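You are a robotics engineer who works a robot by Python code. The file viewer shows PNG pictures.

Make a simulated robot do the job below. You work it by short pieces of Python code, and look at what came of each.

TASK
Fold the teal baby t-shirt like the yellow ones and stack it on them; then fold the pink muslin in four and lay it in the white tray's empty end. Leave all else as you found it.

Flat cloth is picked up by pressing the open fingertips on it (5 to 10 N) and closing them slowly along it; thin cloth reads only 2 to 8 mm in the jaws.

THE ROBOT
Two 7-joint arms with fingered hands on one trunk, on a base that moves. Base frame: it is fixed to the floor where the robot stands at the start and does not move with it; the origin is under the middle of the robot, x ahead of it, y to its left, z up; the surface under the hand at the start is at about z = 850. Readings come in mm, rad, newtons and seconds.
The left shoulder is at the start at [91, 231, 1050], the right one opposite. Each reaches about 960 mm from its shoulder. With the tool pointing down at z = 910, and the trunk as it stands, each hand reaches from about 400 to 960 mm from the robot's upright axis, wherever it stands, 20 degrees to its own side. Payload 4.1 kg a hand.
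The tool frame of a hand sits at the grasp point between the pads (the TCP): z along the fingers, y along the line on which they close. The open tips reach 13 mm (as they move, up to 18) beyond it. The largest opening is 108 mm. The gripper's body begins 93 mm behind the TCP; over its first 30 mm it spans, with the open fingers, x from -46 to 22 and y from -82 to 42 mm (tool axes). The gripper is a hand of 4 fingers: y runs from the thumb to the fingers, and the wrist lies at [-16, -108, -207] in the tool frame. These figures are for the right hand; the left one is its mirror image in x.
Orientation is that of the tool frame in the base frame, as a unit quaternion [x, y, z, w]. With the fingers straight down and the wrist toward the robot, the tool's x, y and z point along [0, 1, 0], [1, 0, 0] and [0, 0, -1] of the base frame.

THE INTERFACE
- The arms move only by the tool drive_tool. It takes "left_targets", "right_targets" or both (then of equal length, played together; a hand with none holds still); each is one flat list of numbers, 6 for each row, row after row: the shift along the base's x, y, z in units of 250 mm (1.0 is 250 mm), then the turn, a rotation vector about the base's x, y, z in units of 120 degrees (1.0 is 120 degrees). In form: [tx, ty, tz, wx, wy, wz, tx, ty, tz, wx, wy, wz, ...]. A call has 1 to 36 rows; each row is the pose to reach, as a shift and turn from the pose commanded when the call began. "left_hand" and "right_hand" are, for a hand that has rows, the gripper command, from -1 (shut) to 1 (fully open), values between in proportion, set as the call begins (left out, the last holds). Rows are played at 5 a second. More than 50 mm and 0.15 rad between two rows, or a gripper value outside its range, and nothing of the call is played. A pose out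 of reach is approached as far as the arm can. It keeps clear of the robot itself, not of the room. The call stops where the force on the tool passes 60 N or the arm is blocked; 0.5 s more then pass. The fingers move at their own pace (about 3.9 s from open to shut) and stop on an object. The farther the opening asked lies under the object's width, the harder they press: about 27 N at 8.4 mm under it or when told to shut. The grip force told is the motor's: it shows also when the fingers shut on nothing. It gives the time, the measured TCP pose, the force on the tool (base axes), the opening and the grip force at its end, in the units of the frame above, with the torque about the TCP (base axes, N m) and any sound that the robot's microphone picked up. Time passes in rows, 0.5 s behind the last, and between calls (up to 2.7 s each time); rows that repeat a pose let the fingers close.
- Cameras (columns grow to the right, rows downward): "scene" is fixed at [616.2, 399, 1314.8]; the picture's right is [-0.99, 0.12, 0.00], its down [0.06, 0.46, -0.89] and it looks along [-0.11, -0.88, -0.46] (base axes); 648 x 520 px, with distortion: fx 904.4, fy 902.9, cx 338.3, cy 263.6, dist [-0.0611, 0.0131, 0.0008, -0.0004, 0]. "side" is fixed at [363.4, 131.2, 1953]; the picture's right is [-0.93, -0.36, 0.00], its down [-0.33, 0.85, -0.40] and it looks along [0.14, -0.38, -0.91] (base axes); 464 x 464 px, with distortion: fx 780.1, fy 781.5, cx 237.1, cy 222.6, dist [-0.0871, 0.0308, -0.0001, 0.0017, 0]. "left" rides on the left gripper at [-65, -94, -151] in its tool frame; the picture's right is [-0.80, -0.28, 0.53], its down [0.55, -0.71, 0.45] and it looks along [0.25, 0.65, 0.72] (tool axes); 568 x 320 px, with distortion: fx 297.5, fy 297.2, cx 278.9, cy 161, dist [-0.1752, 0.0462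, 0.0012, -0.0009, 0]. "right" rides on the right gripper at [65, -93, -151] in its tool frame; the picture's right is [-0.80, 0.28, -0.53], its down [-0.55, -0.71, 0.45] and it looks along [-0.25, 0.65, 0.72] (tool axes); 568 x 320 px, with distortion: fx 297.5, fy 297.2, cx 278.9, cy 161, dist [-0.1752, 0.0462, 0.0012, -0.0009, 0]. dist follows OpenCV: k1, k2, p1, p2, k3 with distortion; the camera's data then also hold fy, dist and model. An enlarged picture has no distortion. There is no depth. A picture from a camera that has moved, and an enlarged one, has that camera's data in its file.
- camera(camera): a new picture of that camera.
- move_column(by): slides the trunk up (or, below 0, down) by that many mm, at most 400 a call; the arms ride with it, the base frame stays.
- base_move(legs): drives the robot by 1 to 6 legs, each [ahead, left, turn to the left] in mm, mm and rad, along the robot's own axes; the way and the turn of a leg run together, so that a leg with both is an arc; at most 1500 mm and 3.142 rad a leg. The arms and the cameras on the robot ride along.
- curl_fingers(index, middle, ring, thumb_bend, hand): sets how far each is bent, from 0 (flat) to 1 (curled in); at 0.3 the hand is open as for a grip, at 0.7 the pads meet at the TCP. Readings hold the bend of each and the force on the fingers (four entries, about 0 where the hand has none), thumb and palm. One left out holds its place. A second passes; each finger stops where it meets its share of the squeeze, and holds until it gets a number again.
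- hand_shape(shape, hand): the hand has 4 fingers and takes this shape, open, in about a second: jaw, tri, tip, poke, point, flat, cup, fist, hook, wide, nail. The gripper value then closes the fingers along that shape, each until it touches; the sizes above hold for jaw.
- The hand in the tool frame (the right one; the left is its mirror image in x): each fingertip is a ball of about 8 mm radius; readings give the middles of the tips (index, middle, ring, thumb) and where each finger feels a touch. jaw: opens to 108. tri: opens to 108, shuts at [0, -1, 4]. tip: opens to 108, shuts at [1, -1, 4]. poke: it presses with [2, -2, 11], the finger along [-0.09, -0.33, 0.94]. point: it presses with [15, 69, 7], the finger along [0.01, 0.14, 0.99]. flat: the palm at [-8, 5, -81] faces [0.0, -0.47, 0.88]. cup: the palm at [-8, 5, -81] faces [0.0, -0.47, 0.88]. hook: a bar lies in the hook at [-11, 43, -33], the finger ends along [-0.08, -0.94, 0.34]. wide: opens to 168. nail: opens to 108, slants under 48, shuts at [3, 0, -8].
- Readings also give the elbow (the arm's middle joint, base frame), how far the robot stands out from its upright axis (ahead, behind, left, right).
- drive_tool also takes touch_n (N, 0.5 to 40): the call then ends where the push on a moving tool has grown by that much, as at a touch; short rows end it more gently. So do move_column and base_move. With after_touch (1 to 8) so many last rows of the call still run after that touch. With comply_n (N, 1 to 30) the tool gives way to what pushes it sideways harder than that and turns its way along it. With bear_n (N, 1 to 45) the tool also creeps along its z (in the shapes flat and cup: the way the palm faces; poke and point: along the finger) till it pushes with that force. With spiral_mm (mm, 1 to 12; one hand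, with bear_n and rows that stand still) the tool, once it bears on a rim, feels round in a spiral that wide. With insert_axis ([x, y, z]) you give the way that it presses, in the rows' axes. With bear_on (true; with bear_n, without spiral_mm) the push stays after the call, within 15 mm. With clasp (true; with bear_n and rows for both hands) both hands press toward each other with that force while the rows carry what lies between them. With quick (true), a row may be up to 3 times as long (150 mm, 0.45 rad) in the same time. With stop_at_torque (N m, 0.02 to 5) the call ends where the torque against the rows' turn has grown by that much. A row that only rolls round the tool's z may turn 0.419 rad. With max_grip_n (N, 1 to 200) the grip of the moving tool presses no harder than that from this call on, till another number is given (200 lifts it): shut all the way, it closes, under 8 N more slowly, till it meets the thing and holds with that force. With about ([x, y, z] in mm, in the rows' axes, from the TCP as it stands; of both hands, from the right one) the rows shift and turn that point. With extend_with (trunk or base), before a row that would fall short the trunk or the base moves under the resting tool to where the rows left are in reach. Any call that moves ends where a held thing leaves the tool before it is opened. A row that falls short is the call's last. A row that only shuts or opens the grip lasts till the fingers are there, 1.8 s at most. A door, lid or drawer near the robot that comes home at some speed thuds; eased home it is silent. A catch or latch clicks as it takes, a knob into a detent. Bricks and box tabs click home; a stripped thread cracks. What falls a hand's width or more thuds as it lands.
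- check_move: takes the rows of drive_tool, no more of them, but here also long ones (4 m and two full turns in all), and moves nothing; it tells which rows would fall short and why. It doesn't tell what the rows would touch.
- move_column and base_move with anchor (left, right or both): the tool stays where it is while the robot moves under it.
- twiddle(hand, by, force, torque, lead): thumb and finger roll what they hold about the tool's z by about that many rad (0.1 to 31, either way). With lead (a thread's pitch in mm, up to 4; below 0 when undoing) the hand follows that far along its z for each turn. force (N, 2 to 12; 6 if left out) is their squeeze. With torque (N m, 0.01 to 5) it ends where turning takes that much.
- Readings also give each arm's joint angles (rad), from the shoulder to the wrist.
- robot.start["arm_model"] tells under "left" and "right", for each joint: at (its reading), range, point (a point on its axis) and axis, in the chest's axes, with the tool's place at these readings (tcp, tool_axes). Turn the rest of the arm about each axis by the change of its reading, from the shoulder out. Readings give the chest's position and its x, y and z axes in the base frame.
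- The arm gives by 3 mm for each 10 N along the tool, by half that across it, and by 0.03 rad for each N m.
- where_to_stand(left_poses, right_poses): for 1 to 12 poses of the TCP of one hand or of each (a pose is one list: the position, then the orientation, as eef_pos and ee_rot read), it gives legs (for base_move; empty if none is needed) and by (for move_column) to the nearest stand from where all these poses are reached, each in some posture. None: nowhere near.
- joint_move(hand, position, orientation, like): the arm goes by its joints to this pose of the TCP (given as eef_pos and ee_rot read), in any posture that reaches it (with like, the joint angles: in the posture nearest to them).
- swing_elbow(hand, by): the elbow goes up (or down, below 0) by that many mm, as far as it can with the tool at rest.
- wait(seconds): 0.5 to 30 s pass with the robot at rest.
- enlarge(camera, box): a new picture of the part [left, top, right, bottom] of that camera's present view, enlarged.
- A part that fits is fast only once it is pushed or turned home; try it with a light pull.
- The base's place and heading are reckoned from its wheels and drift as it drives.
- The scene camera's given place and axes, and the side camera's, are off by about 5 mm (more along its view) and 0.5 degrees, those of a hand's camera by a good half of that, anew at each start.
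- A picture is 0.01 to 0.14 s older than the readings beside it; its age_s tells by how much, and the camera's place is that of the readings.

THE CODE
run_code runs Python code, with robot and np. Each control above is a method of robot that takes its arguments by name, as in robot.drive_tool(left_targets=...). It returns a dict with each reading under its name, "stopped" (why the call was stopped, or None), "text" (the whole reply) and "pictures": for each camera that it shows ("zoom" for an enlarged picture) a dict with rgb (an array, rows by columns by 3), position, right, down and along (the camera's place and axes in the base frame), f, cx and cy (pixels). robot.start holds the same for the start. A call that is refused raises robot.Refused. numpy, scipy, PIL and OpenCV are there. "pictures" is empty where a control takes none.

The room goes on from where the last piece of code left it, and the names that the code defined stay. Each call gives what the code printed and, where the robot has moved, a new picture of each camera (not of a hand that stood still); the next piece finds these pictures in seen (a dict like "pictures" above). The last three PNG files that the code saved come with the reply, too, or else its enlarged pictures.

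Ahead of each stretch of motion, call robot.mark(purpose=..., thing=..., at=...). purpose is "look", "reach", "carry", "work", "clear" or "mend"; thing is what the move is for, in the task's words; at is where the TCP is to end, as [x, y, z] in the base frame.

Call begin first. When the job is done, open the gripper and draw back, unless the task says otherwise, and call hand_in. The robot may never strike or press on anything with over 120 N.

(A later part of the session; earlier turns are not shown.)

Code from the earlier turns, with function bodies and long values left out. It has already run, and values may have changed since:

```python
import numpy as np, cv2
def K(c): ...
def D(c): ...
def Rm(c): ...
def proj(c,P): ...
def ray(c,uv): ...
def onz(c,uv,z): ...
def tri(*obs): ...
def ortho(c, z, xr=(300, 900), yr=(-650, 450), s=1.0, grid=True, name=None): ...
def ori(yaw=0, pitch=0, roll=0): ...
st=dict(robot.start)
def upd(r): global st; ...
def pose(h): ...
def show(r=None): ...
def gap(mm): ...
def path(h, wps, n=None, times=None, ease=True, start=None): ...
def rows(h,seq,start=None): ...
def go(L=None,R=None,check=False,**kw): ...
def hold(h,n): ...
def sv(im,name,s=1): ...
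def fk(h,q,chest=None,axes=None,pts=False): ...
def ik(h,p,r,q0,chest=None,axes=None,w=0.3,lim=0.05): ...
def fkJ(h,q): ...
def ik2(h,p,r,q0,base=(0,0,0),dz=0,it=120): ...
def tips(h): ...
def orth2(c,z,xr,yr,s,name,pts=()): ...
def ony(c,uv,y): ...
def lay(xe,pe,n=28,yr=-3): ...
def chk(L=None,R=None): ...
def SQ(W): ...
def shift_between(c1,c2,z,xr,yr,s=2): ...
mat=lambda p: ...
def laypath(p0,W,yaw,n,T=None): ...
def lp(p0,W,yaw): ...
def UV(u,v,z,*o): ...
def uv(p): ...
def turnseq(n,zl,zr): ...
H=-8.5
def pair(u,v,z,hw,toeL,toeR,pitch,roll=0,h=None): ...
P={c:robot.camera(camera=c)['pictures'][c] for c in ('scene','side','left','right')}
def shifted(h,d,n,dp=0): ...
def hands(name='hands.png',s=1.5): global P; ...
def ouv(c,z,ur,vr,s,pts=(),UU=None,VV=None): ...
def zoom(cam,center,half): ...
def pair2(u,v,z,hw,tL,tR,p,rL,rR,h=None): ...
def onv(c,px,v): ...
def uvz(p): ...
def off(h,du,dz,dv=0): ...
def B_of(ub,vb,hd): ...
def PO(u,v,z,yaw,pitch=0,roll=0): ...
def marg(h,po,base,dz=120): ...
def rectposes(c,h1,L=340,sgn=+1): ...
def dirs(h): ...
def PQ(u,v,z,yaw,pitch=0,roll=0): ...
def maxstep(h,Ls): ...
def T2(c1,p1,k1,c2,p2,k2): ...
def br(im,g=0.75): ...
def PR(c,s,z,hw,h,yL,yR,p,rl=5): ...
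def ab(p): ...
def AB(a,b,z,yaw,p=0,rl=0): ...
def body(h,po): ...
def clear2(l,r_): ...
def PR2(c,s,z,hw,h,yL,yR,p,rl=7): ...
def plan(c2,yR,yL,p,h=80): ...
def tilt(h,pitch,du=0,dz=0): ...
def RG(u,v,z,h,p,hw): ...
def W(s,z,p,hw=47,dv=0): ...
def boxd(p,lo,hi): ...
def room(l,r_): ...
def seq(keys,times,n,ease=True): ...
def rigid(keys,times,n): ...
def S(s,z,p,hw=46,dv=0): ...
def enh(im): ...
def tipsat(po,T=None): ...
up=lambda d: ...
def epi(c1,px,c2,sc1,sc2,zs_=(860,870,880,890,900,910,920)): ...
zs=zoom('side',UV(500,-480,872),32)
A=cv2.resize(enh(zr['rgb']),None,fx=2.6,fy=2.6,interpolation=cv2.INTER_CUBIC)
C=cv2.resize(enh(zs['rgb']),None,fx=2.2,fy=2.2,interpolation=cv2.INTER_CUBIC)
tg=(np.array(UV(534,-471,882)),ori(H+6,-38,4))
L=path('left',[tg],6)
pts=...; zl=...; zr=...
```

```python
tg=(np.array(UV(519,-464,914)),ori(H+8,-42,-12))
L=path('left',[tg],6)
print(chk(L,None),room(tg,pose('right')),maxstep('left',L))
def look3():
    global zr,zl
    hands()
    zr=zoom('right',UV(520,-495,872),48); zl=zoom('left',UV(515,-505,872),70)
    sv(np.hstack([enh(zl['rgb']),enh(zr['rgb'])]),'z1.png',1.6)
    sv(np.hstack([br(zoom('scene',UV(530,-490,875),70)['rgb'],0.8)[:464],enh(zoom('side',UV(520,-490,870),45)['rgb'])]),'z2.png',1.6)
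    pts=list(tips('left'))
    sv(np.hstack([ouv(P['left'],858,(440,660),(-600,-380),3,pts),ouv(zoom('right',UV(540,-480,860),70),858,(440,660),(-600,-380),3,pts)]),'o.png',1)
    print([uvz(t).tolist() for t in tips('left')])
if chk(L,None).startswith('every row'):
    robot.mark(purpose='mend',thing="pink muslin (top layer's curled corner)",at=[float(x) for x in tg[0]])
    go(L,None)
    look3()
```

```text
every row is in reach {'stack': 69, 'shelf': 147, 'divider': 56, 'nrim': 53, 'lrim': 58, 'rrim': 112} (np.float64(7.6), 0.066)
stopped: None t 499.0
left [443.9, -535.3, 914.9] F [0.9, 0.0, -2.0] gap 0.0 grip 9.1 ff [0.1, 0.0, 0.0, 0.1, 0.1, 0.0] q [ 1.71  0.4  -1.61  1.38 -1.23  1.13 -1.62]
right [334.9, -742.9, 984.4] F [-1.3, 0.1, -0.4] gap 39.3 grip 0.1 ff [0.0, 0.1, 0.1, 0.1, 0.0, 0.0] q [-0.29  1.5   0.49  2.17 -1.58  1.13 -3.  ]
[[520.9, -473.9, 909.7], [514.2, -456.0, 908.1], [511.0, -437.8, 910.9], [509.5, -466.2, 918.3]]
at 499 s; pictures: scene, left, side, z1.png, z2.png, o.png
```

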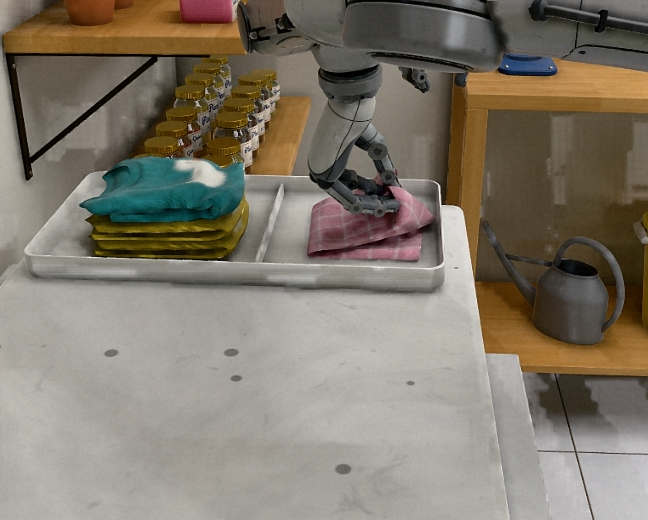

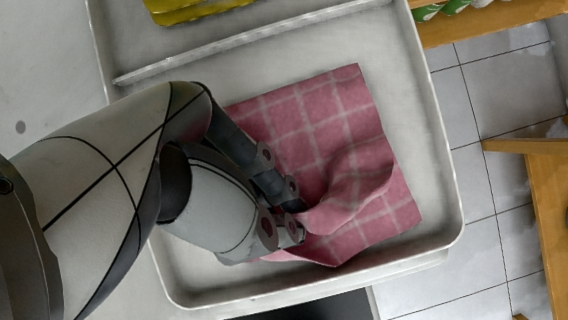

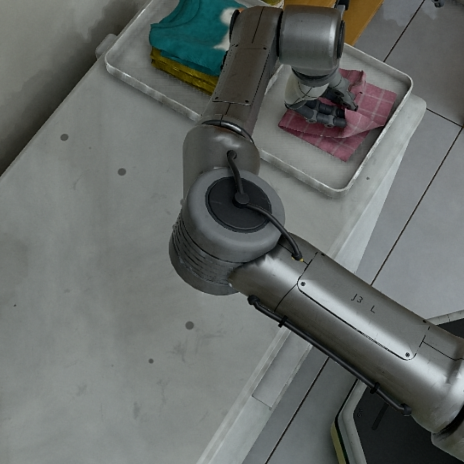

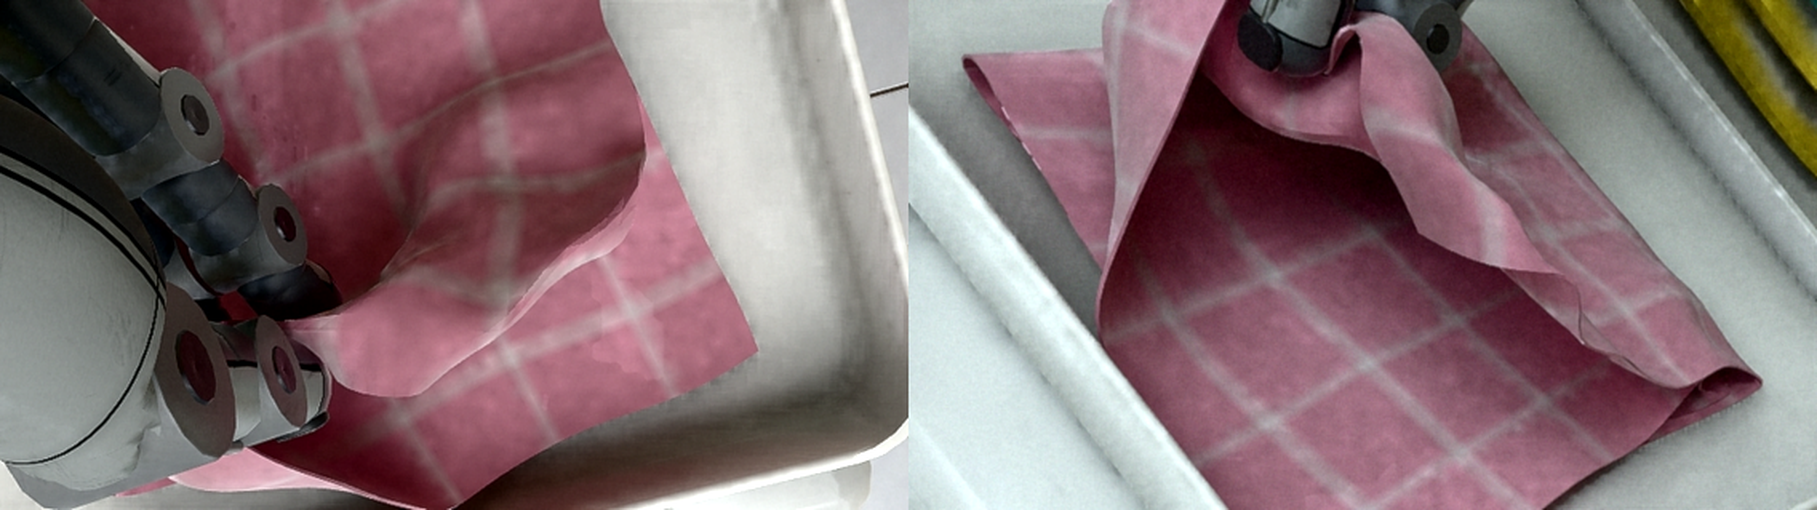

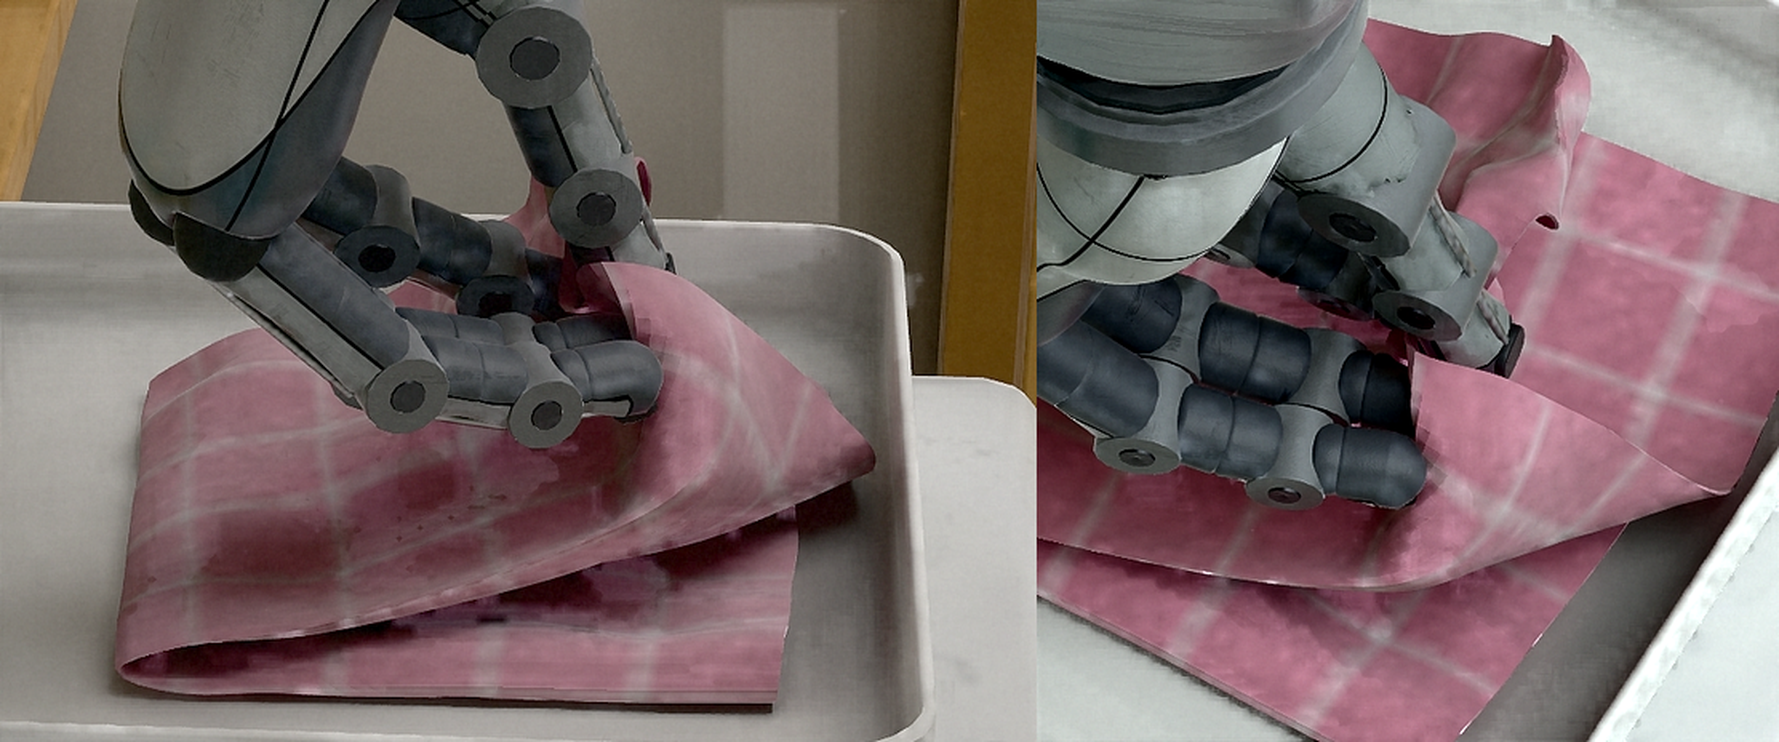

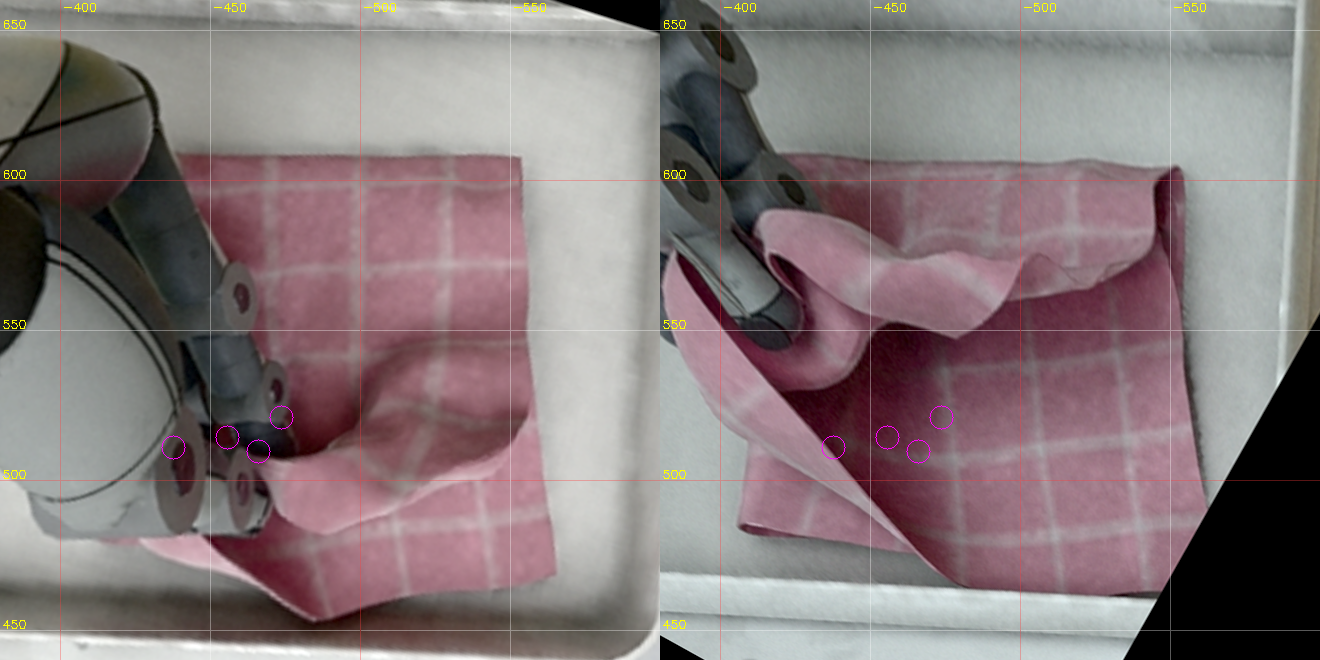

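```python
p0,r0=pose('left')
tg=(np.array(UV(527,-462,945)),ori(H+8,-32,-10))
L=[(p0,r0)]*4+path('left',[tg],4)
robot.mark(purpose='clear',thing='pink muslin',at=[float(x) for x in tg[0]])
go(L,None,left_hand=gap(32))
look3()
```

```text
stopped: None t 502.0
left [453.5, -535.4, 944.5] F [0.1, 1.3, 0.3] gap 33.3 grip 0.0 ff [0.1, 0.0, 0.0, 0.0, 0.0, 0.1] q [ 1.83  0.41 -1.63  1.45 -1.33  1.13 -1.52]
right [334.8, -742.8, 984.3] F [-1.1, 0.0, -0.2] gap 39.3 grip 0.0 ff [0.0, 0.0, 0.0, 0.1, 0.0, 0.0] q [-0.29  1.5   0.49  2.17 -1.58  1.13 -3.  ]
[[547.8, -468.1, 930.2], [543.3, -451.6, 926.1], [541.7, -433.7, 927.4], [504.4, -464.5, 955.0]]
at 502 s; pictures: scene, left, side, z1.png, z2.png, o.png
```

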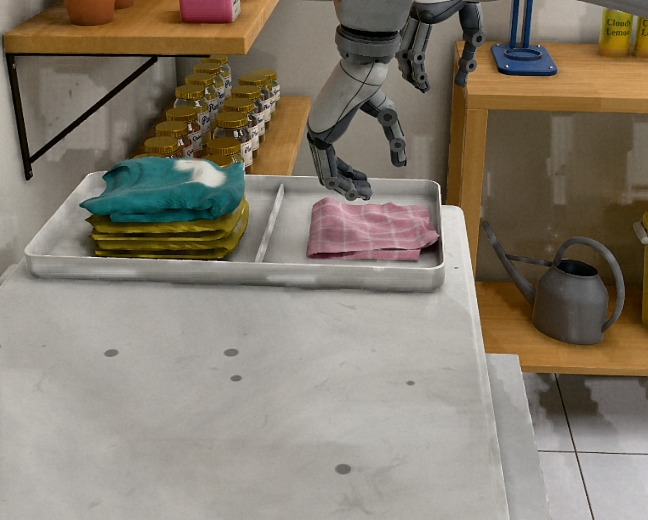

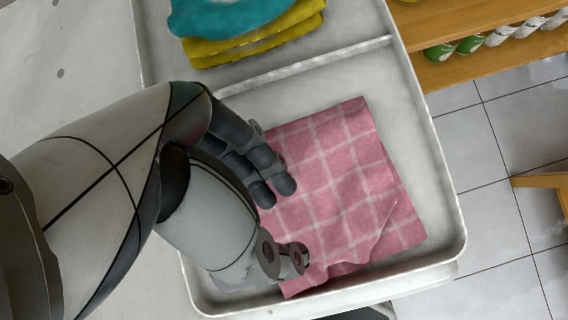

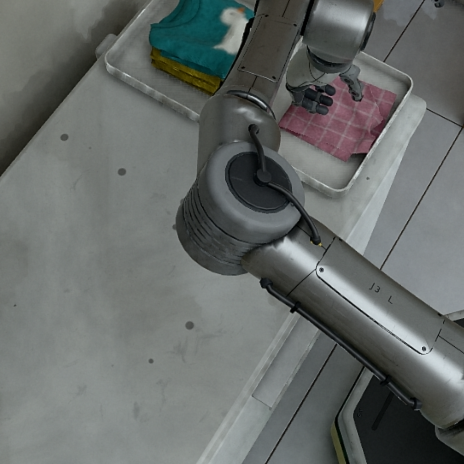

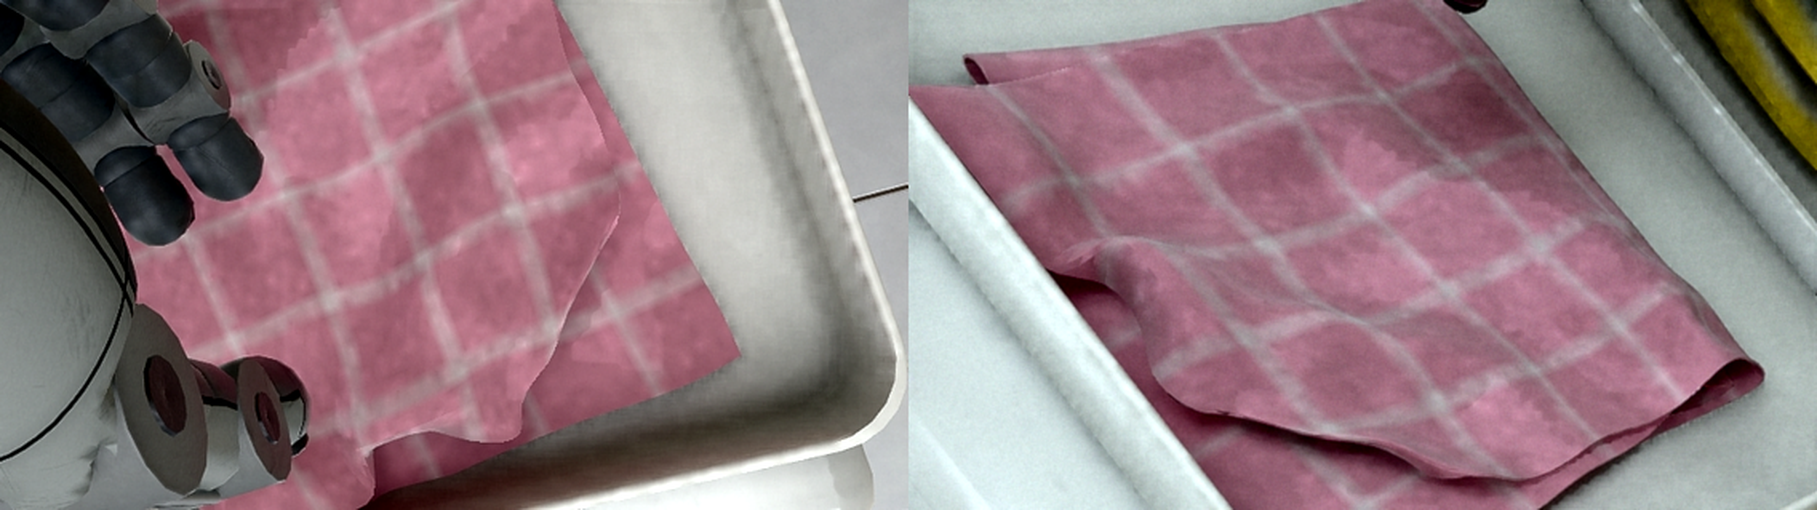

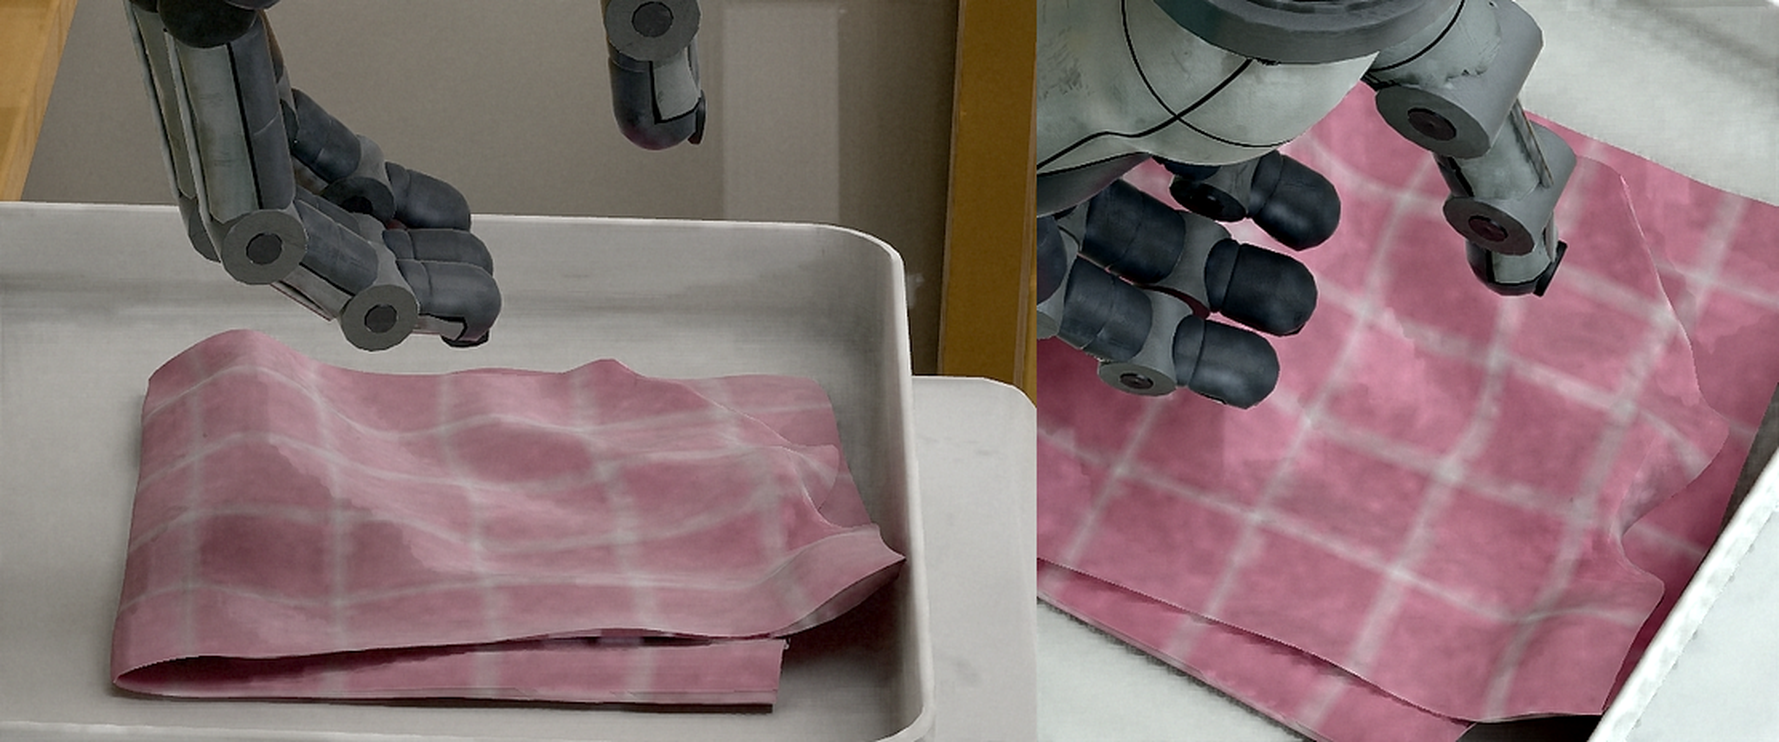

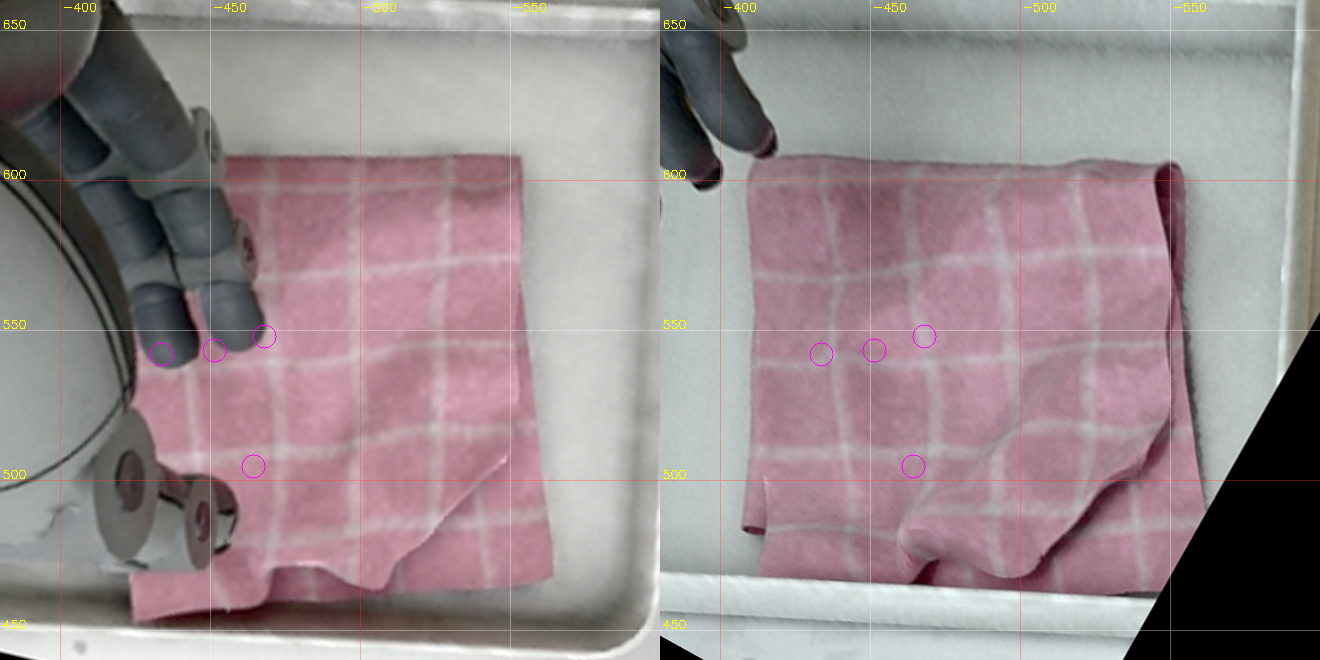

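```python
zr=zoom('right',UV(500,-495,865),40); zl=zoom('left',UV(495,-500,865),55); zs=zoom('side',UV(500,-485,865),45)
sv(np.hstack([enh(ouv(z,864,(440,580),(-585,-400),3.4)) for z in (zl,zr,zs)]),'o.png',1)
sv(enh(zr['rgb']),'a.png',2.6); sv(enh(zl['rgb']),'b.png',2.6)
```

```text
at 502 s; pictures: o.png, a.png, b.png
```

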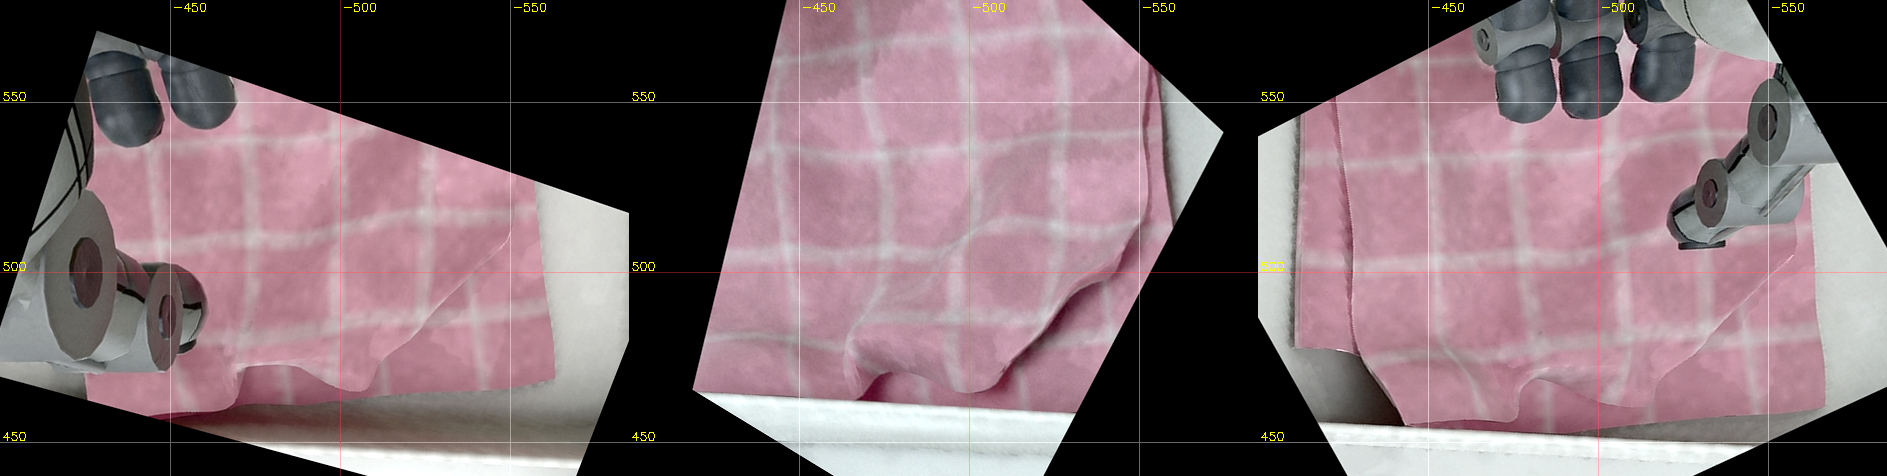

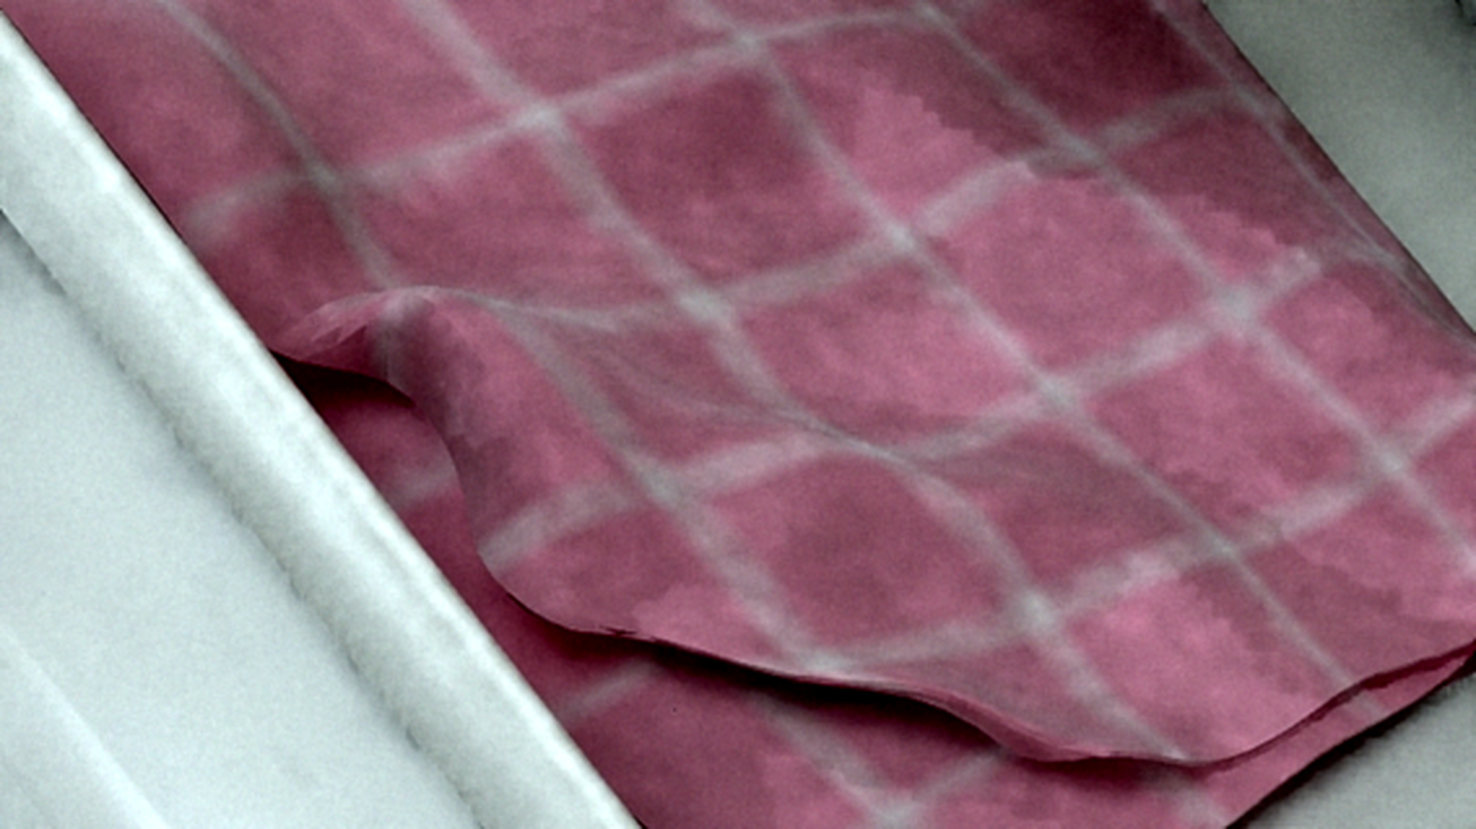

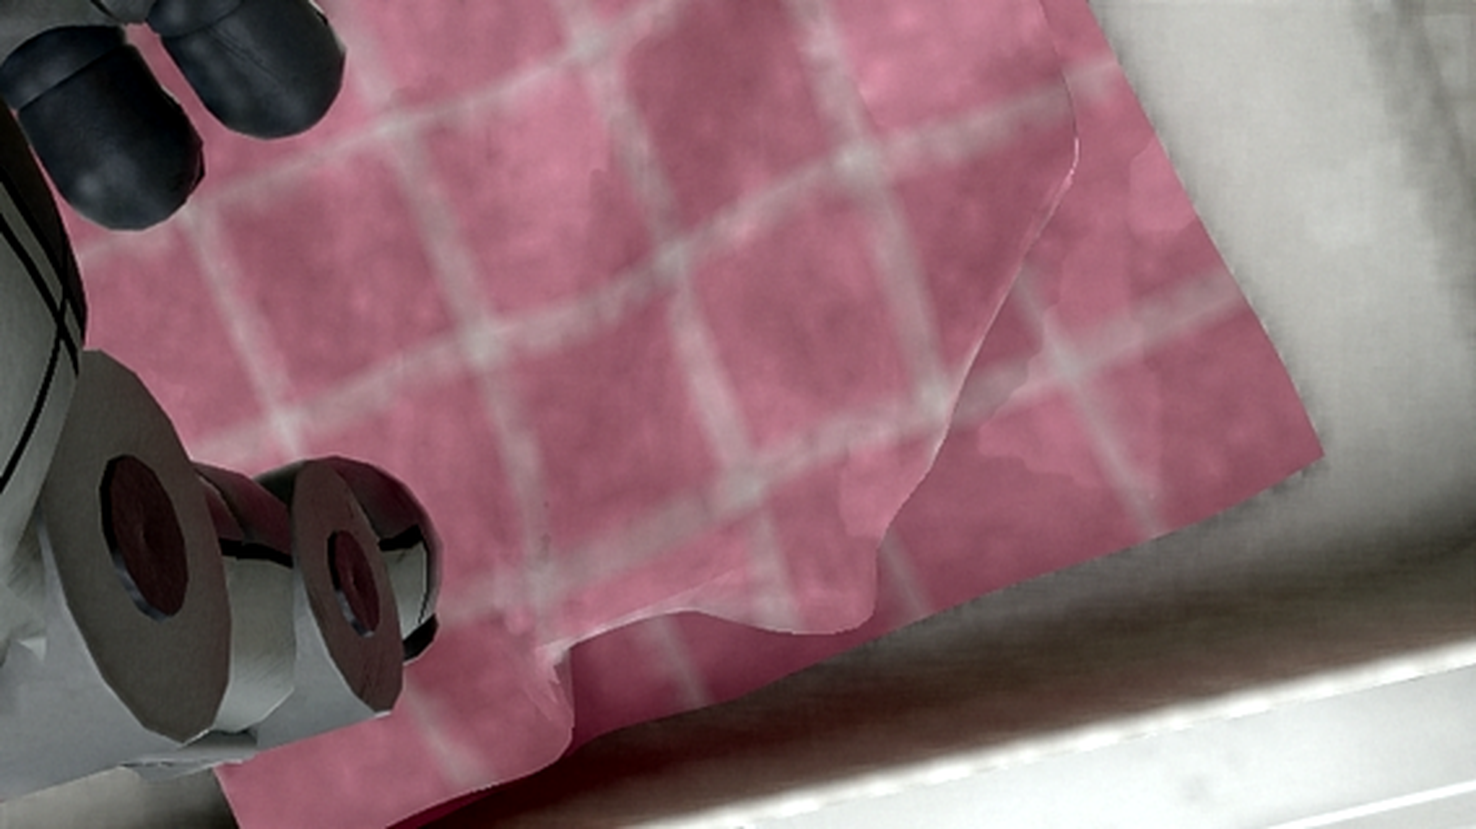

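```python
TL=np.array(st['left_fingertips']); print(TL)
def IX(u,v,z,yaw,pit,rl=0):
    r_=ori(H+yaw,pit,rl); return (np.array(UV(u,v,z))-r_.apply(TL[0]),r_)
a=IX(502,-487,880,20,-27)
L=path('left',[a],6)
b=IX(526,-487,864.5,20,-2)
print(chk(L+[b],None),[uvz(t).tolist() for t in tipsat(IX(502,-487,864.5,20,-27))],[uvz(t).tolist() for t in tipsat(b)],round(clear2(b,pose('right'))))
for yw in (45,55,65):
    e=(np.array(UV(560,-438,882)),ori(H+yw,-30,0)); print(yw,chk([a,b,e],None)[:200],round(clear2(e,pose('right'))),room(e,pose('right')))
robot.mark(purpose='mend',thing='pink muslin (slide it off the tray wall)',at=[float(x) for x in b[0]])
go(L,None)
go([IX(502,-487,z,20,-27) for z in (875,871,868,866,864,862,860,858)],None,touch_n=5)
print([uvz(t).tolist() for t in tips('left')])
look3()
```

```text
[[ -7.9  23.7   3.6]
 [  9.6  24.1   5.1]
 [ 26.9  24.2   0.3]
 [  1.8 -25.4   3.2]]
every row is in reach [[502.0, -487.0, 864.5], [495.7, -470.7, 863.0], [491.9, -453.6, 867.2], [457.8, -492.8, 887.1]] [[526.0, -487.0, 864.5], [520.4, -470.4, 863.0], [514.7, -454.1, 867.8], [476.6, -494.7, 866.6]] 55
45 every row is in reach 179 {'stack': 55, 'shelf': 118, 'divider': 28, 'nrim': 82, 'lrim': 6, 'rrim': 112}
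55 every row is in reach 189 {'stack': 64, 'shelf': 120, 'divider': 37, 'nrim': 82, 'lrim': 2, 'rrim': 112}
65 every row is in reach 187 {'stack': 74, 'shelf': 125, 'divider': 45, 'nrim': 82, 'lrim': -1, 'rrim': 112}
stopped: None t 503.7
left [403.1, -551.0, 893.6] F [0.2, 0.1, -0.5] gap 33.3 grip 0.1 ff [0.1, 0.1, 0.1, 0.1, 0.0, 0.0] q [ 1.9   0.22 -1.71  1.44 -1.37  1.2  -1.24]
right [334.8, -742.8, 984.4] F [-1.2, 0.0, -0.4] gap 39.3 grip 0.0 ff [0.1, 0.1, 0.0, 0.0, 0.1, 0.1] q [-0.29  1.51  0.49  2.17 -1.58  1.13 -3.  ]
stopped: stopped in row 8 (left hand): the force on the tool changed by as much as was asked; the commanded pose now lies on the row's line, as far along as the tool got t 505.7
left [404.0, -553.2, 878.8] F [0.3, 0.8, 2.1] gap 29.4 grip 0.0 ff [0.0, 0.0, 0.1, 0.1, 1.0, 0.1] q [ 1.88  0.2  -1.73  1.42 -1.39  1.19 -1.23]
right [334.8, -742.7, 984.4] F [-1.4, -0.3, -0.3] gap 39.3 grip 0.0 ff [0.0, 0.0, 0.0, 0.1, 0.0, 0.1] q [-0.29  1.5   0.49  2.17 -1.58  1.13 -3.  ]
[[501.2, -489.2, 863.5], [496.5, -471.0, 864.0], [492.1, -454.7, 867.4], [458.4, -493.8, 886.6]]
[[501.2, -489.2, 863.5], [496.5, -471.0, 864.0], [492.1, -454.7, 867.4], [458.4, -493.8, 886.6]]
at 506 s; pictures: scene, left, side, z1.png, z2.png, o.png
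```

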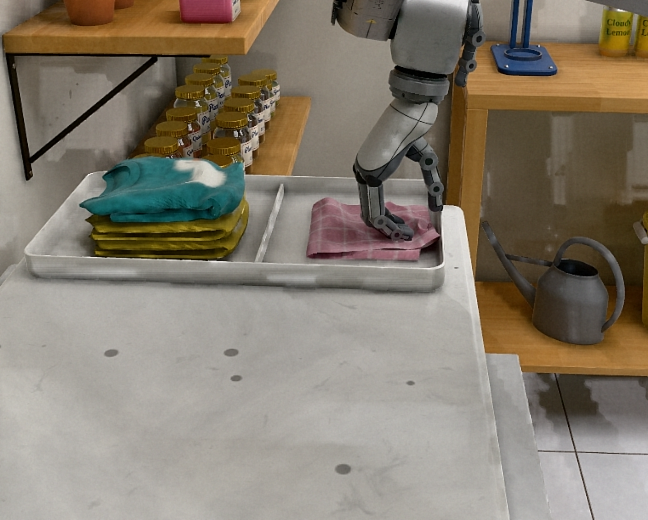

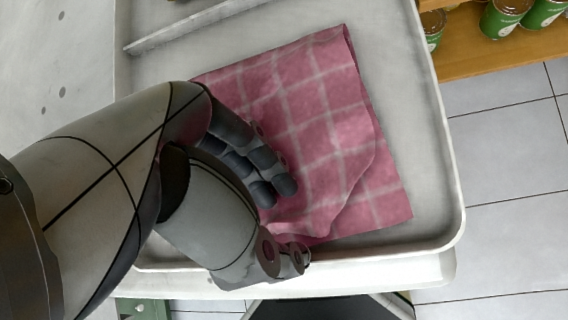

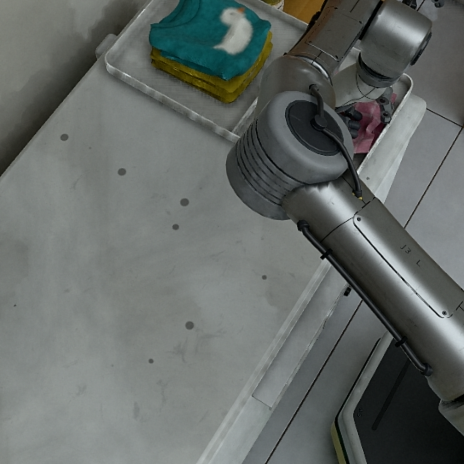

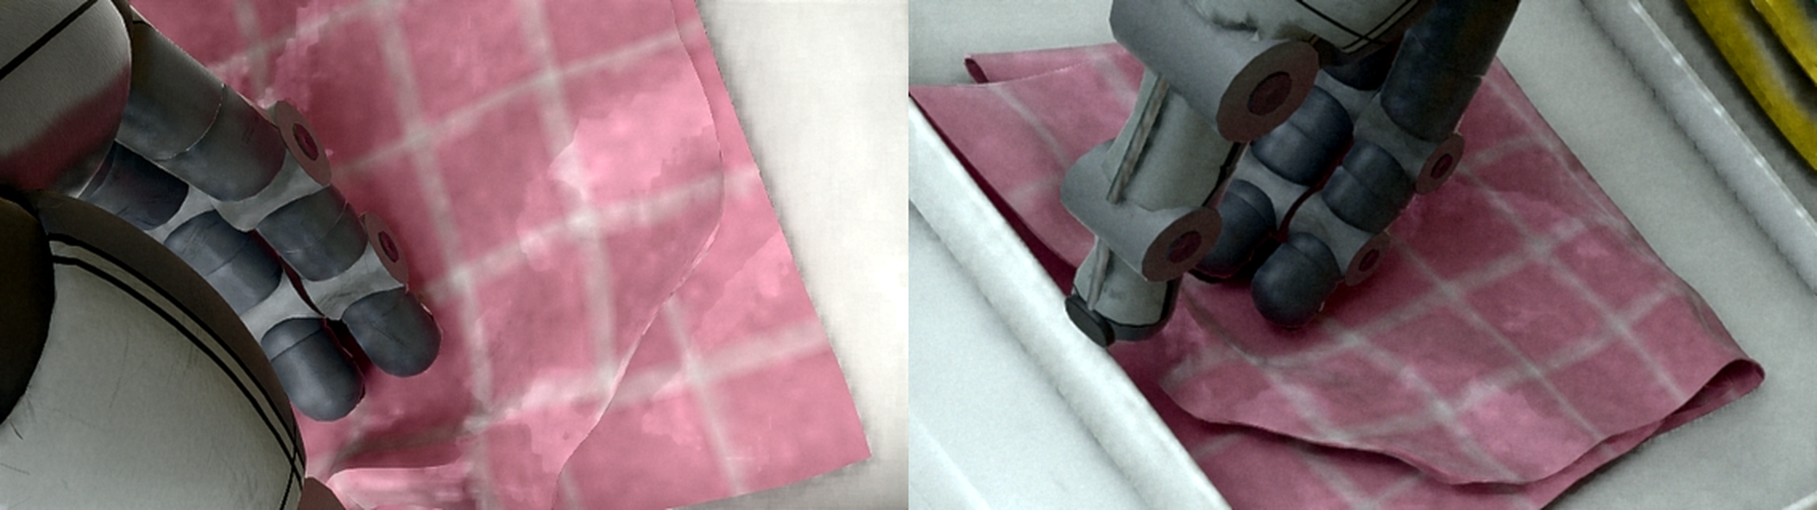

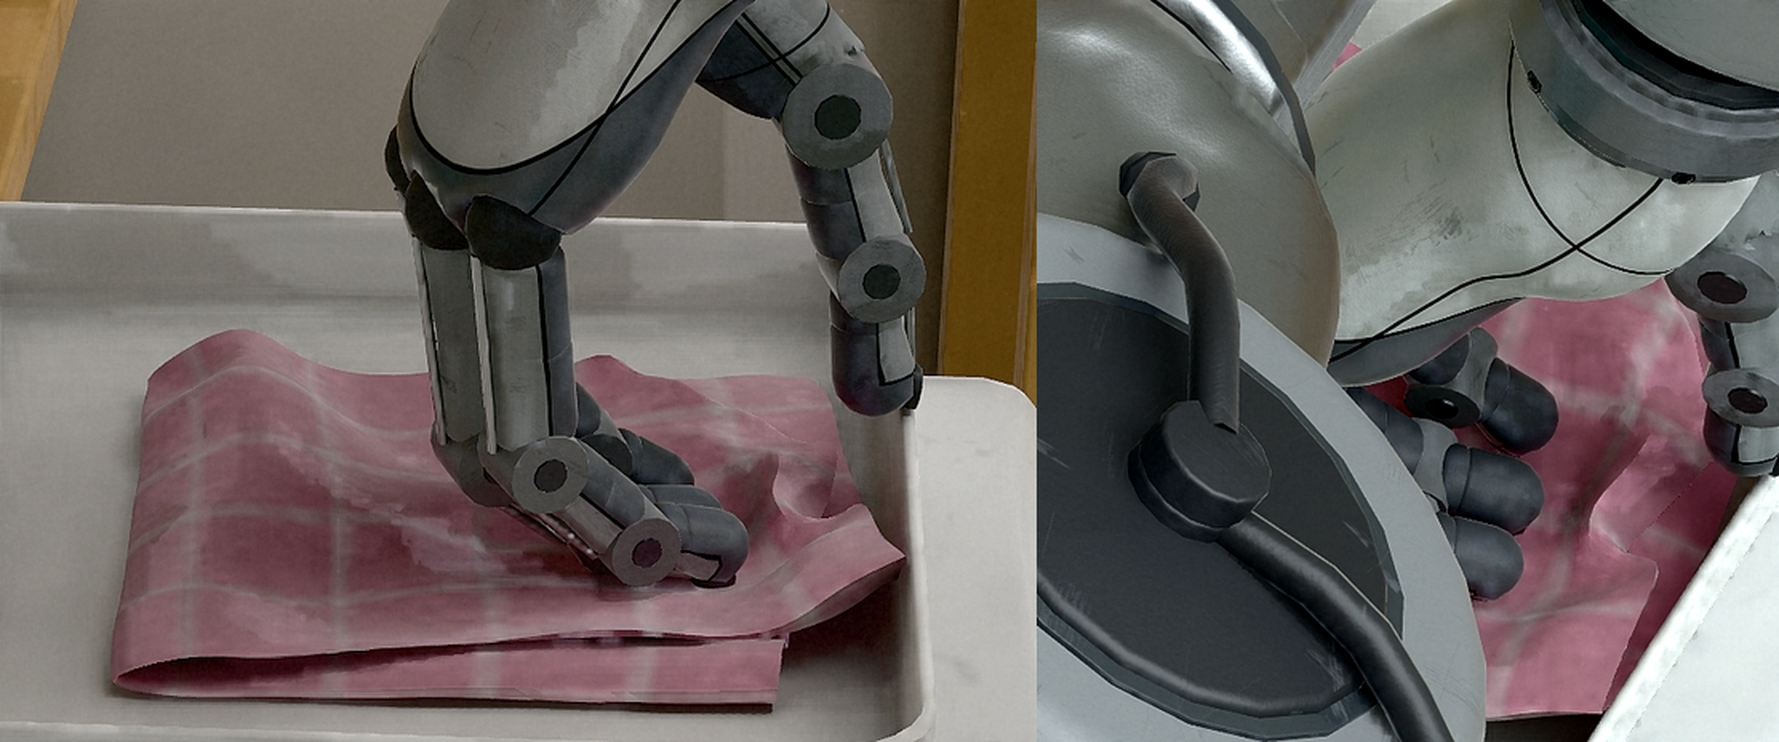

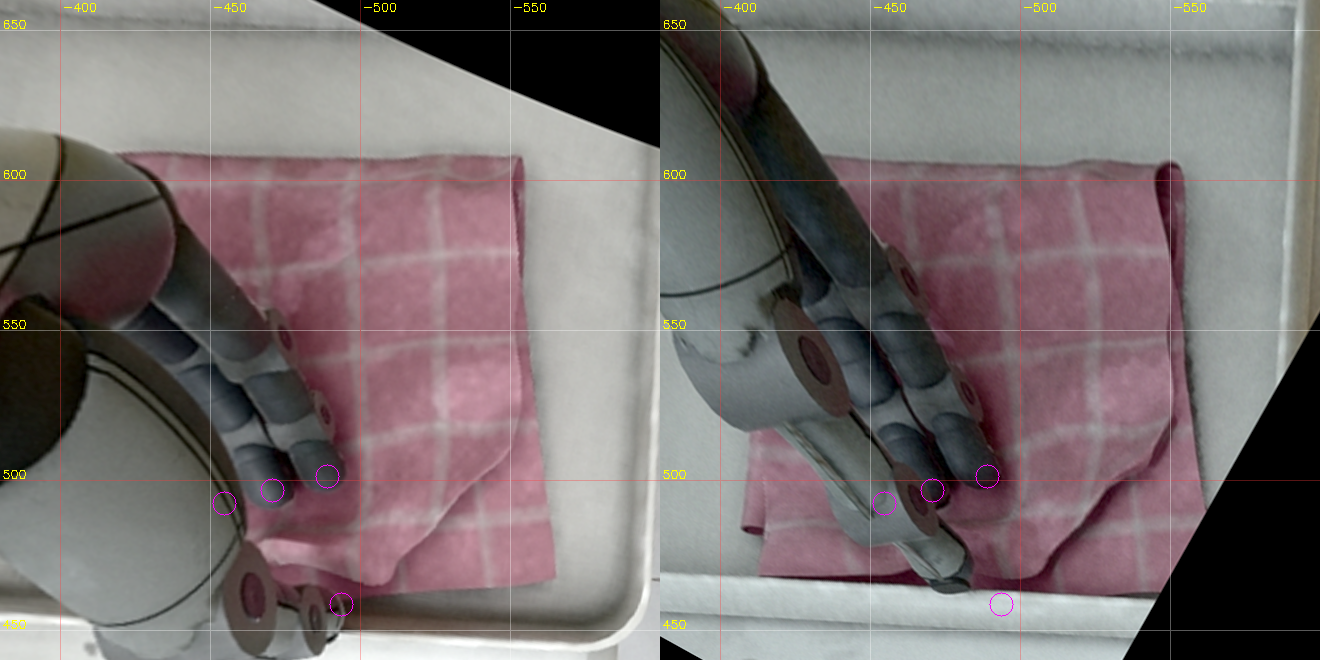

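```python
TL=np.array(st['left_fingertips']); print(TL)
L=[IX(u,-488,863.0,20,p) for u,p in [(503,-30),(507,-29),(512,-26),(517,-21),(521,-15),(524,-9),(525,-4),(525,-2)]]
print([uvz(tipsat(x)[3]).tolist() for x in L],[uvz(tipsat(x)[1]).tolist() for x in L][-1],maxstep('left',L))
go(L,None,check=False)
look3()
```

```text
[[ -8.6  22.9   5.4]
 [ 10.1  24.4   4.1]
 [ 26.9  24.2   0.3]
 [  1.9 -24.8   4. ]]
[[461.3, -492.0, 888.1], [464.9, -492.2, 887.3], [468.7, -492.6, 885.2], [472.0, -493.2, 881.4], [474.5, -493.8, 876.7], [476.4, -494.2, 871.8], [476.8, -494.4, 867.7], [476.7, -494.4, 866.1]] [520.1, -469.9, 864.2] (np.float64(4.4), 0.105)
stopped: None t 508.0
left [423.3, -555.6, 869.5] F [-1.7, -0.2, 3.2] gap 32.4 grip 0.0 ff [0.1, 0.0, 0.1, 0.0, 0.1, 0.0] q [ 2.03  0.03 -1.8   1.47 -1.67  1.31 -0.9 ]
right [334.8, -742.6, 984.4] F [-1.0, -0.4, 0.1] gap 39.3 grip 0.1 ff [0.1, 0.0, 0.0, 0.1, 0.0, 0.1] q [-0.29  1.51  0.48  2.17 -1.58  1.13 -3.  ]
[[527.7, -486.9, 863.9], [520.3, -469.2, 864.7], [514.6, -453.4, 868.5], [476.6, -493.4, 867.5]]
at 508 s; pictures: scene, left, side, z1.png, z2.png, o.png
```

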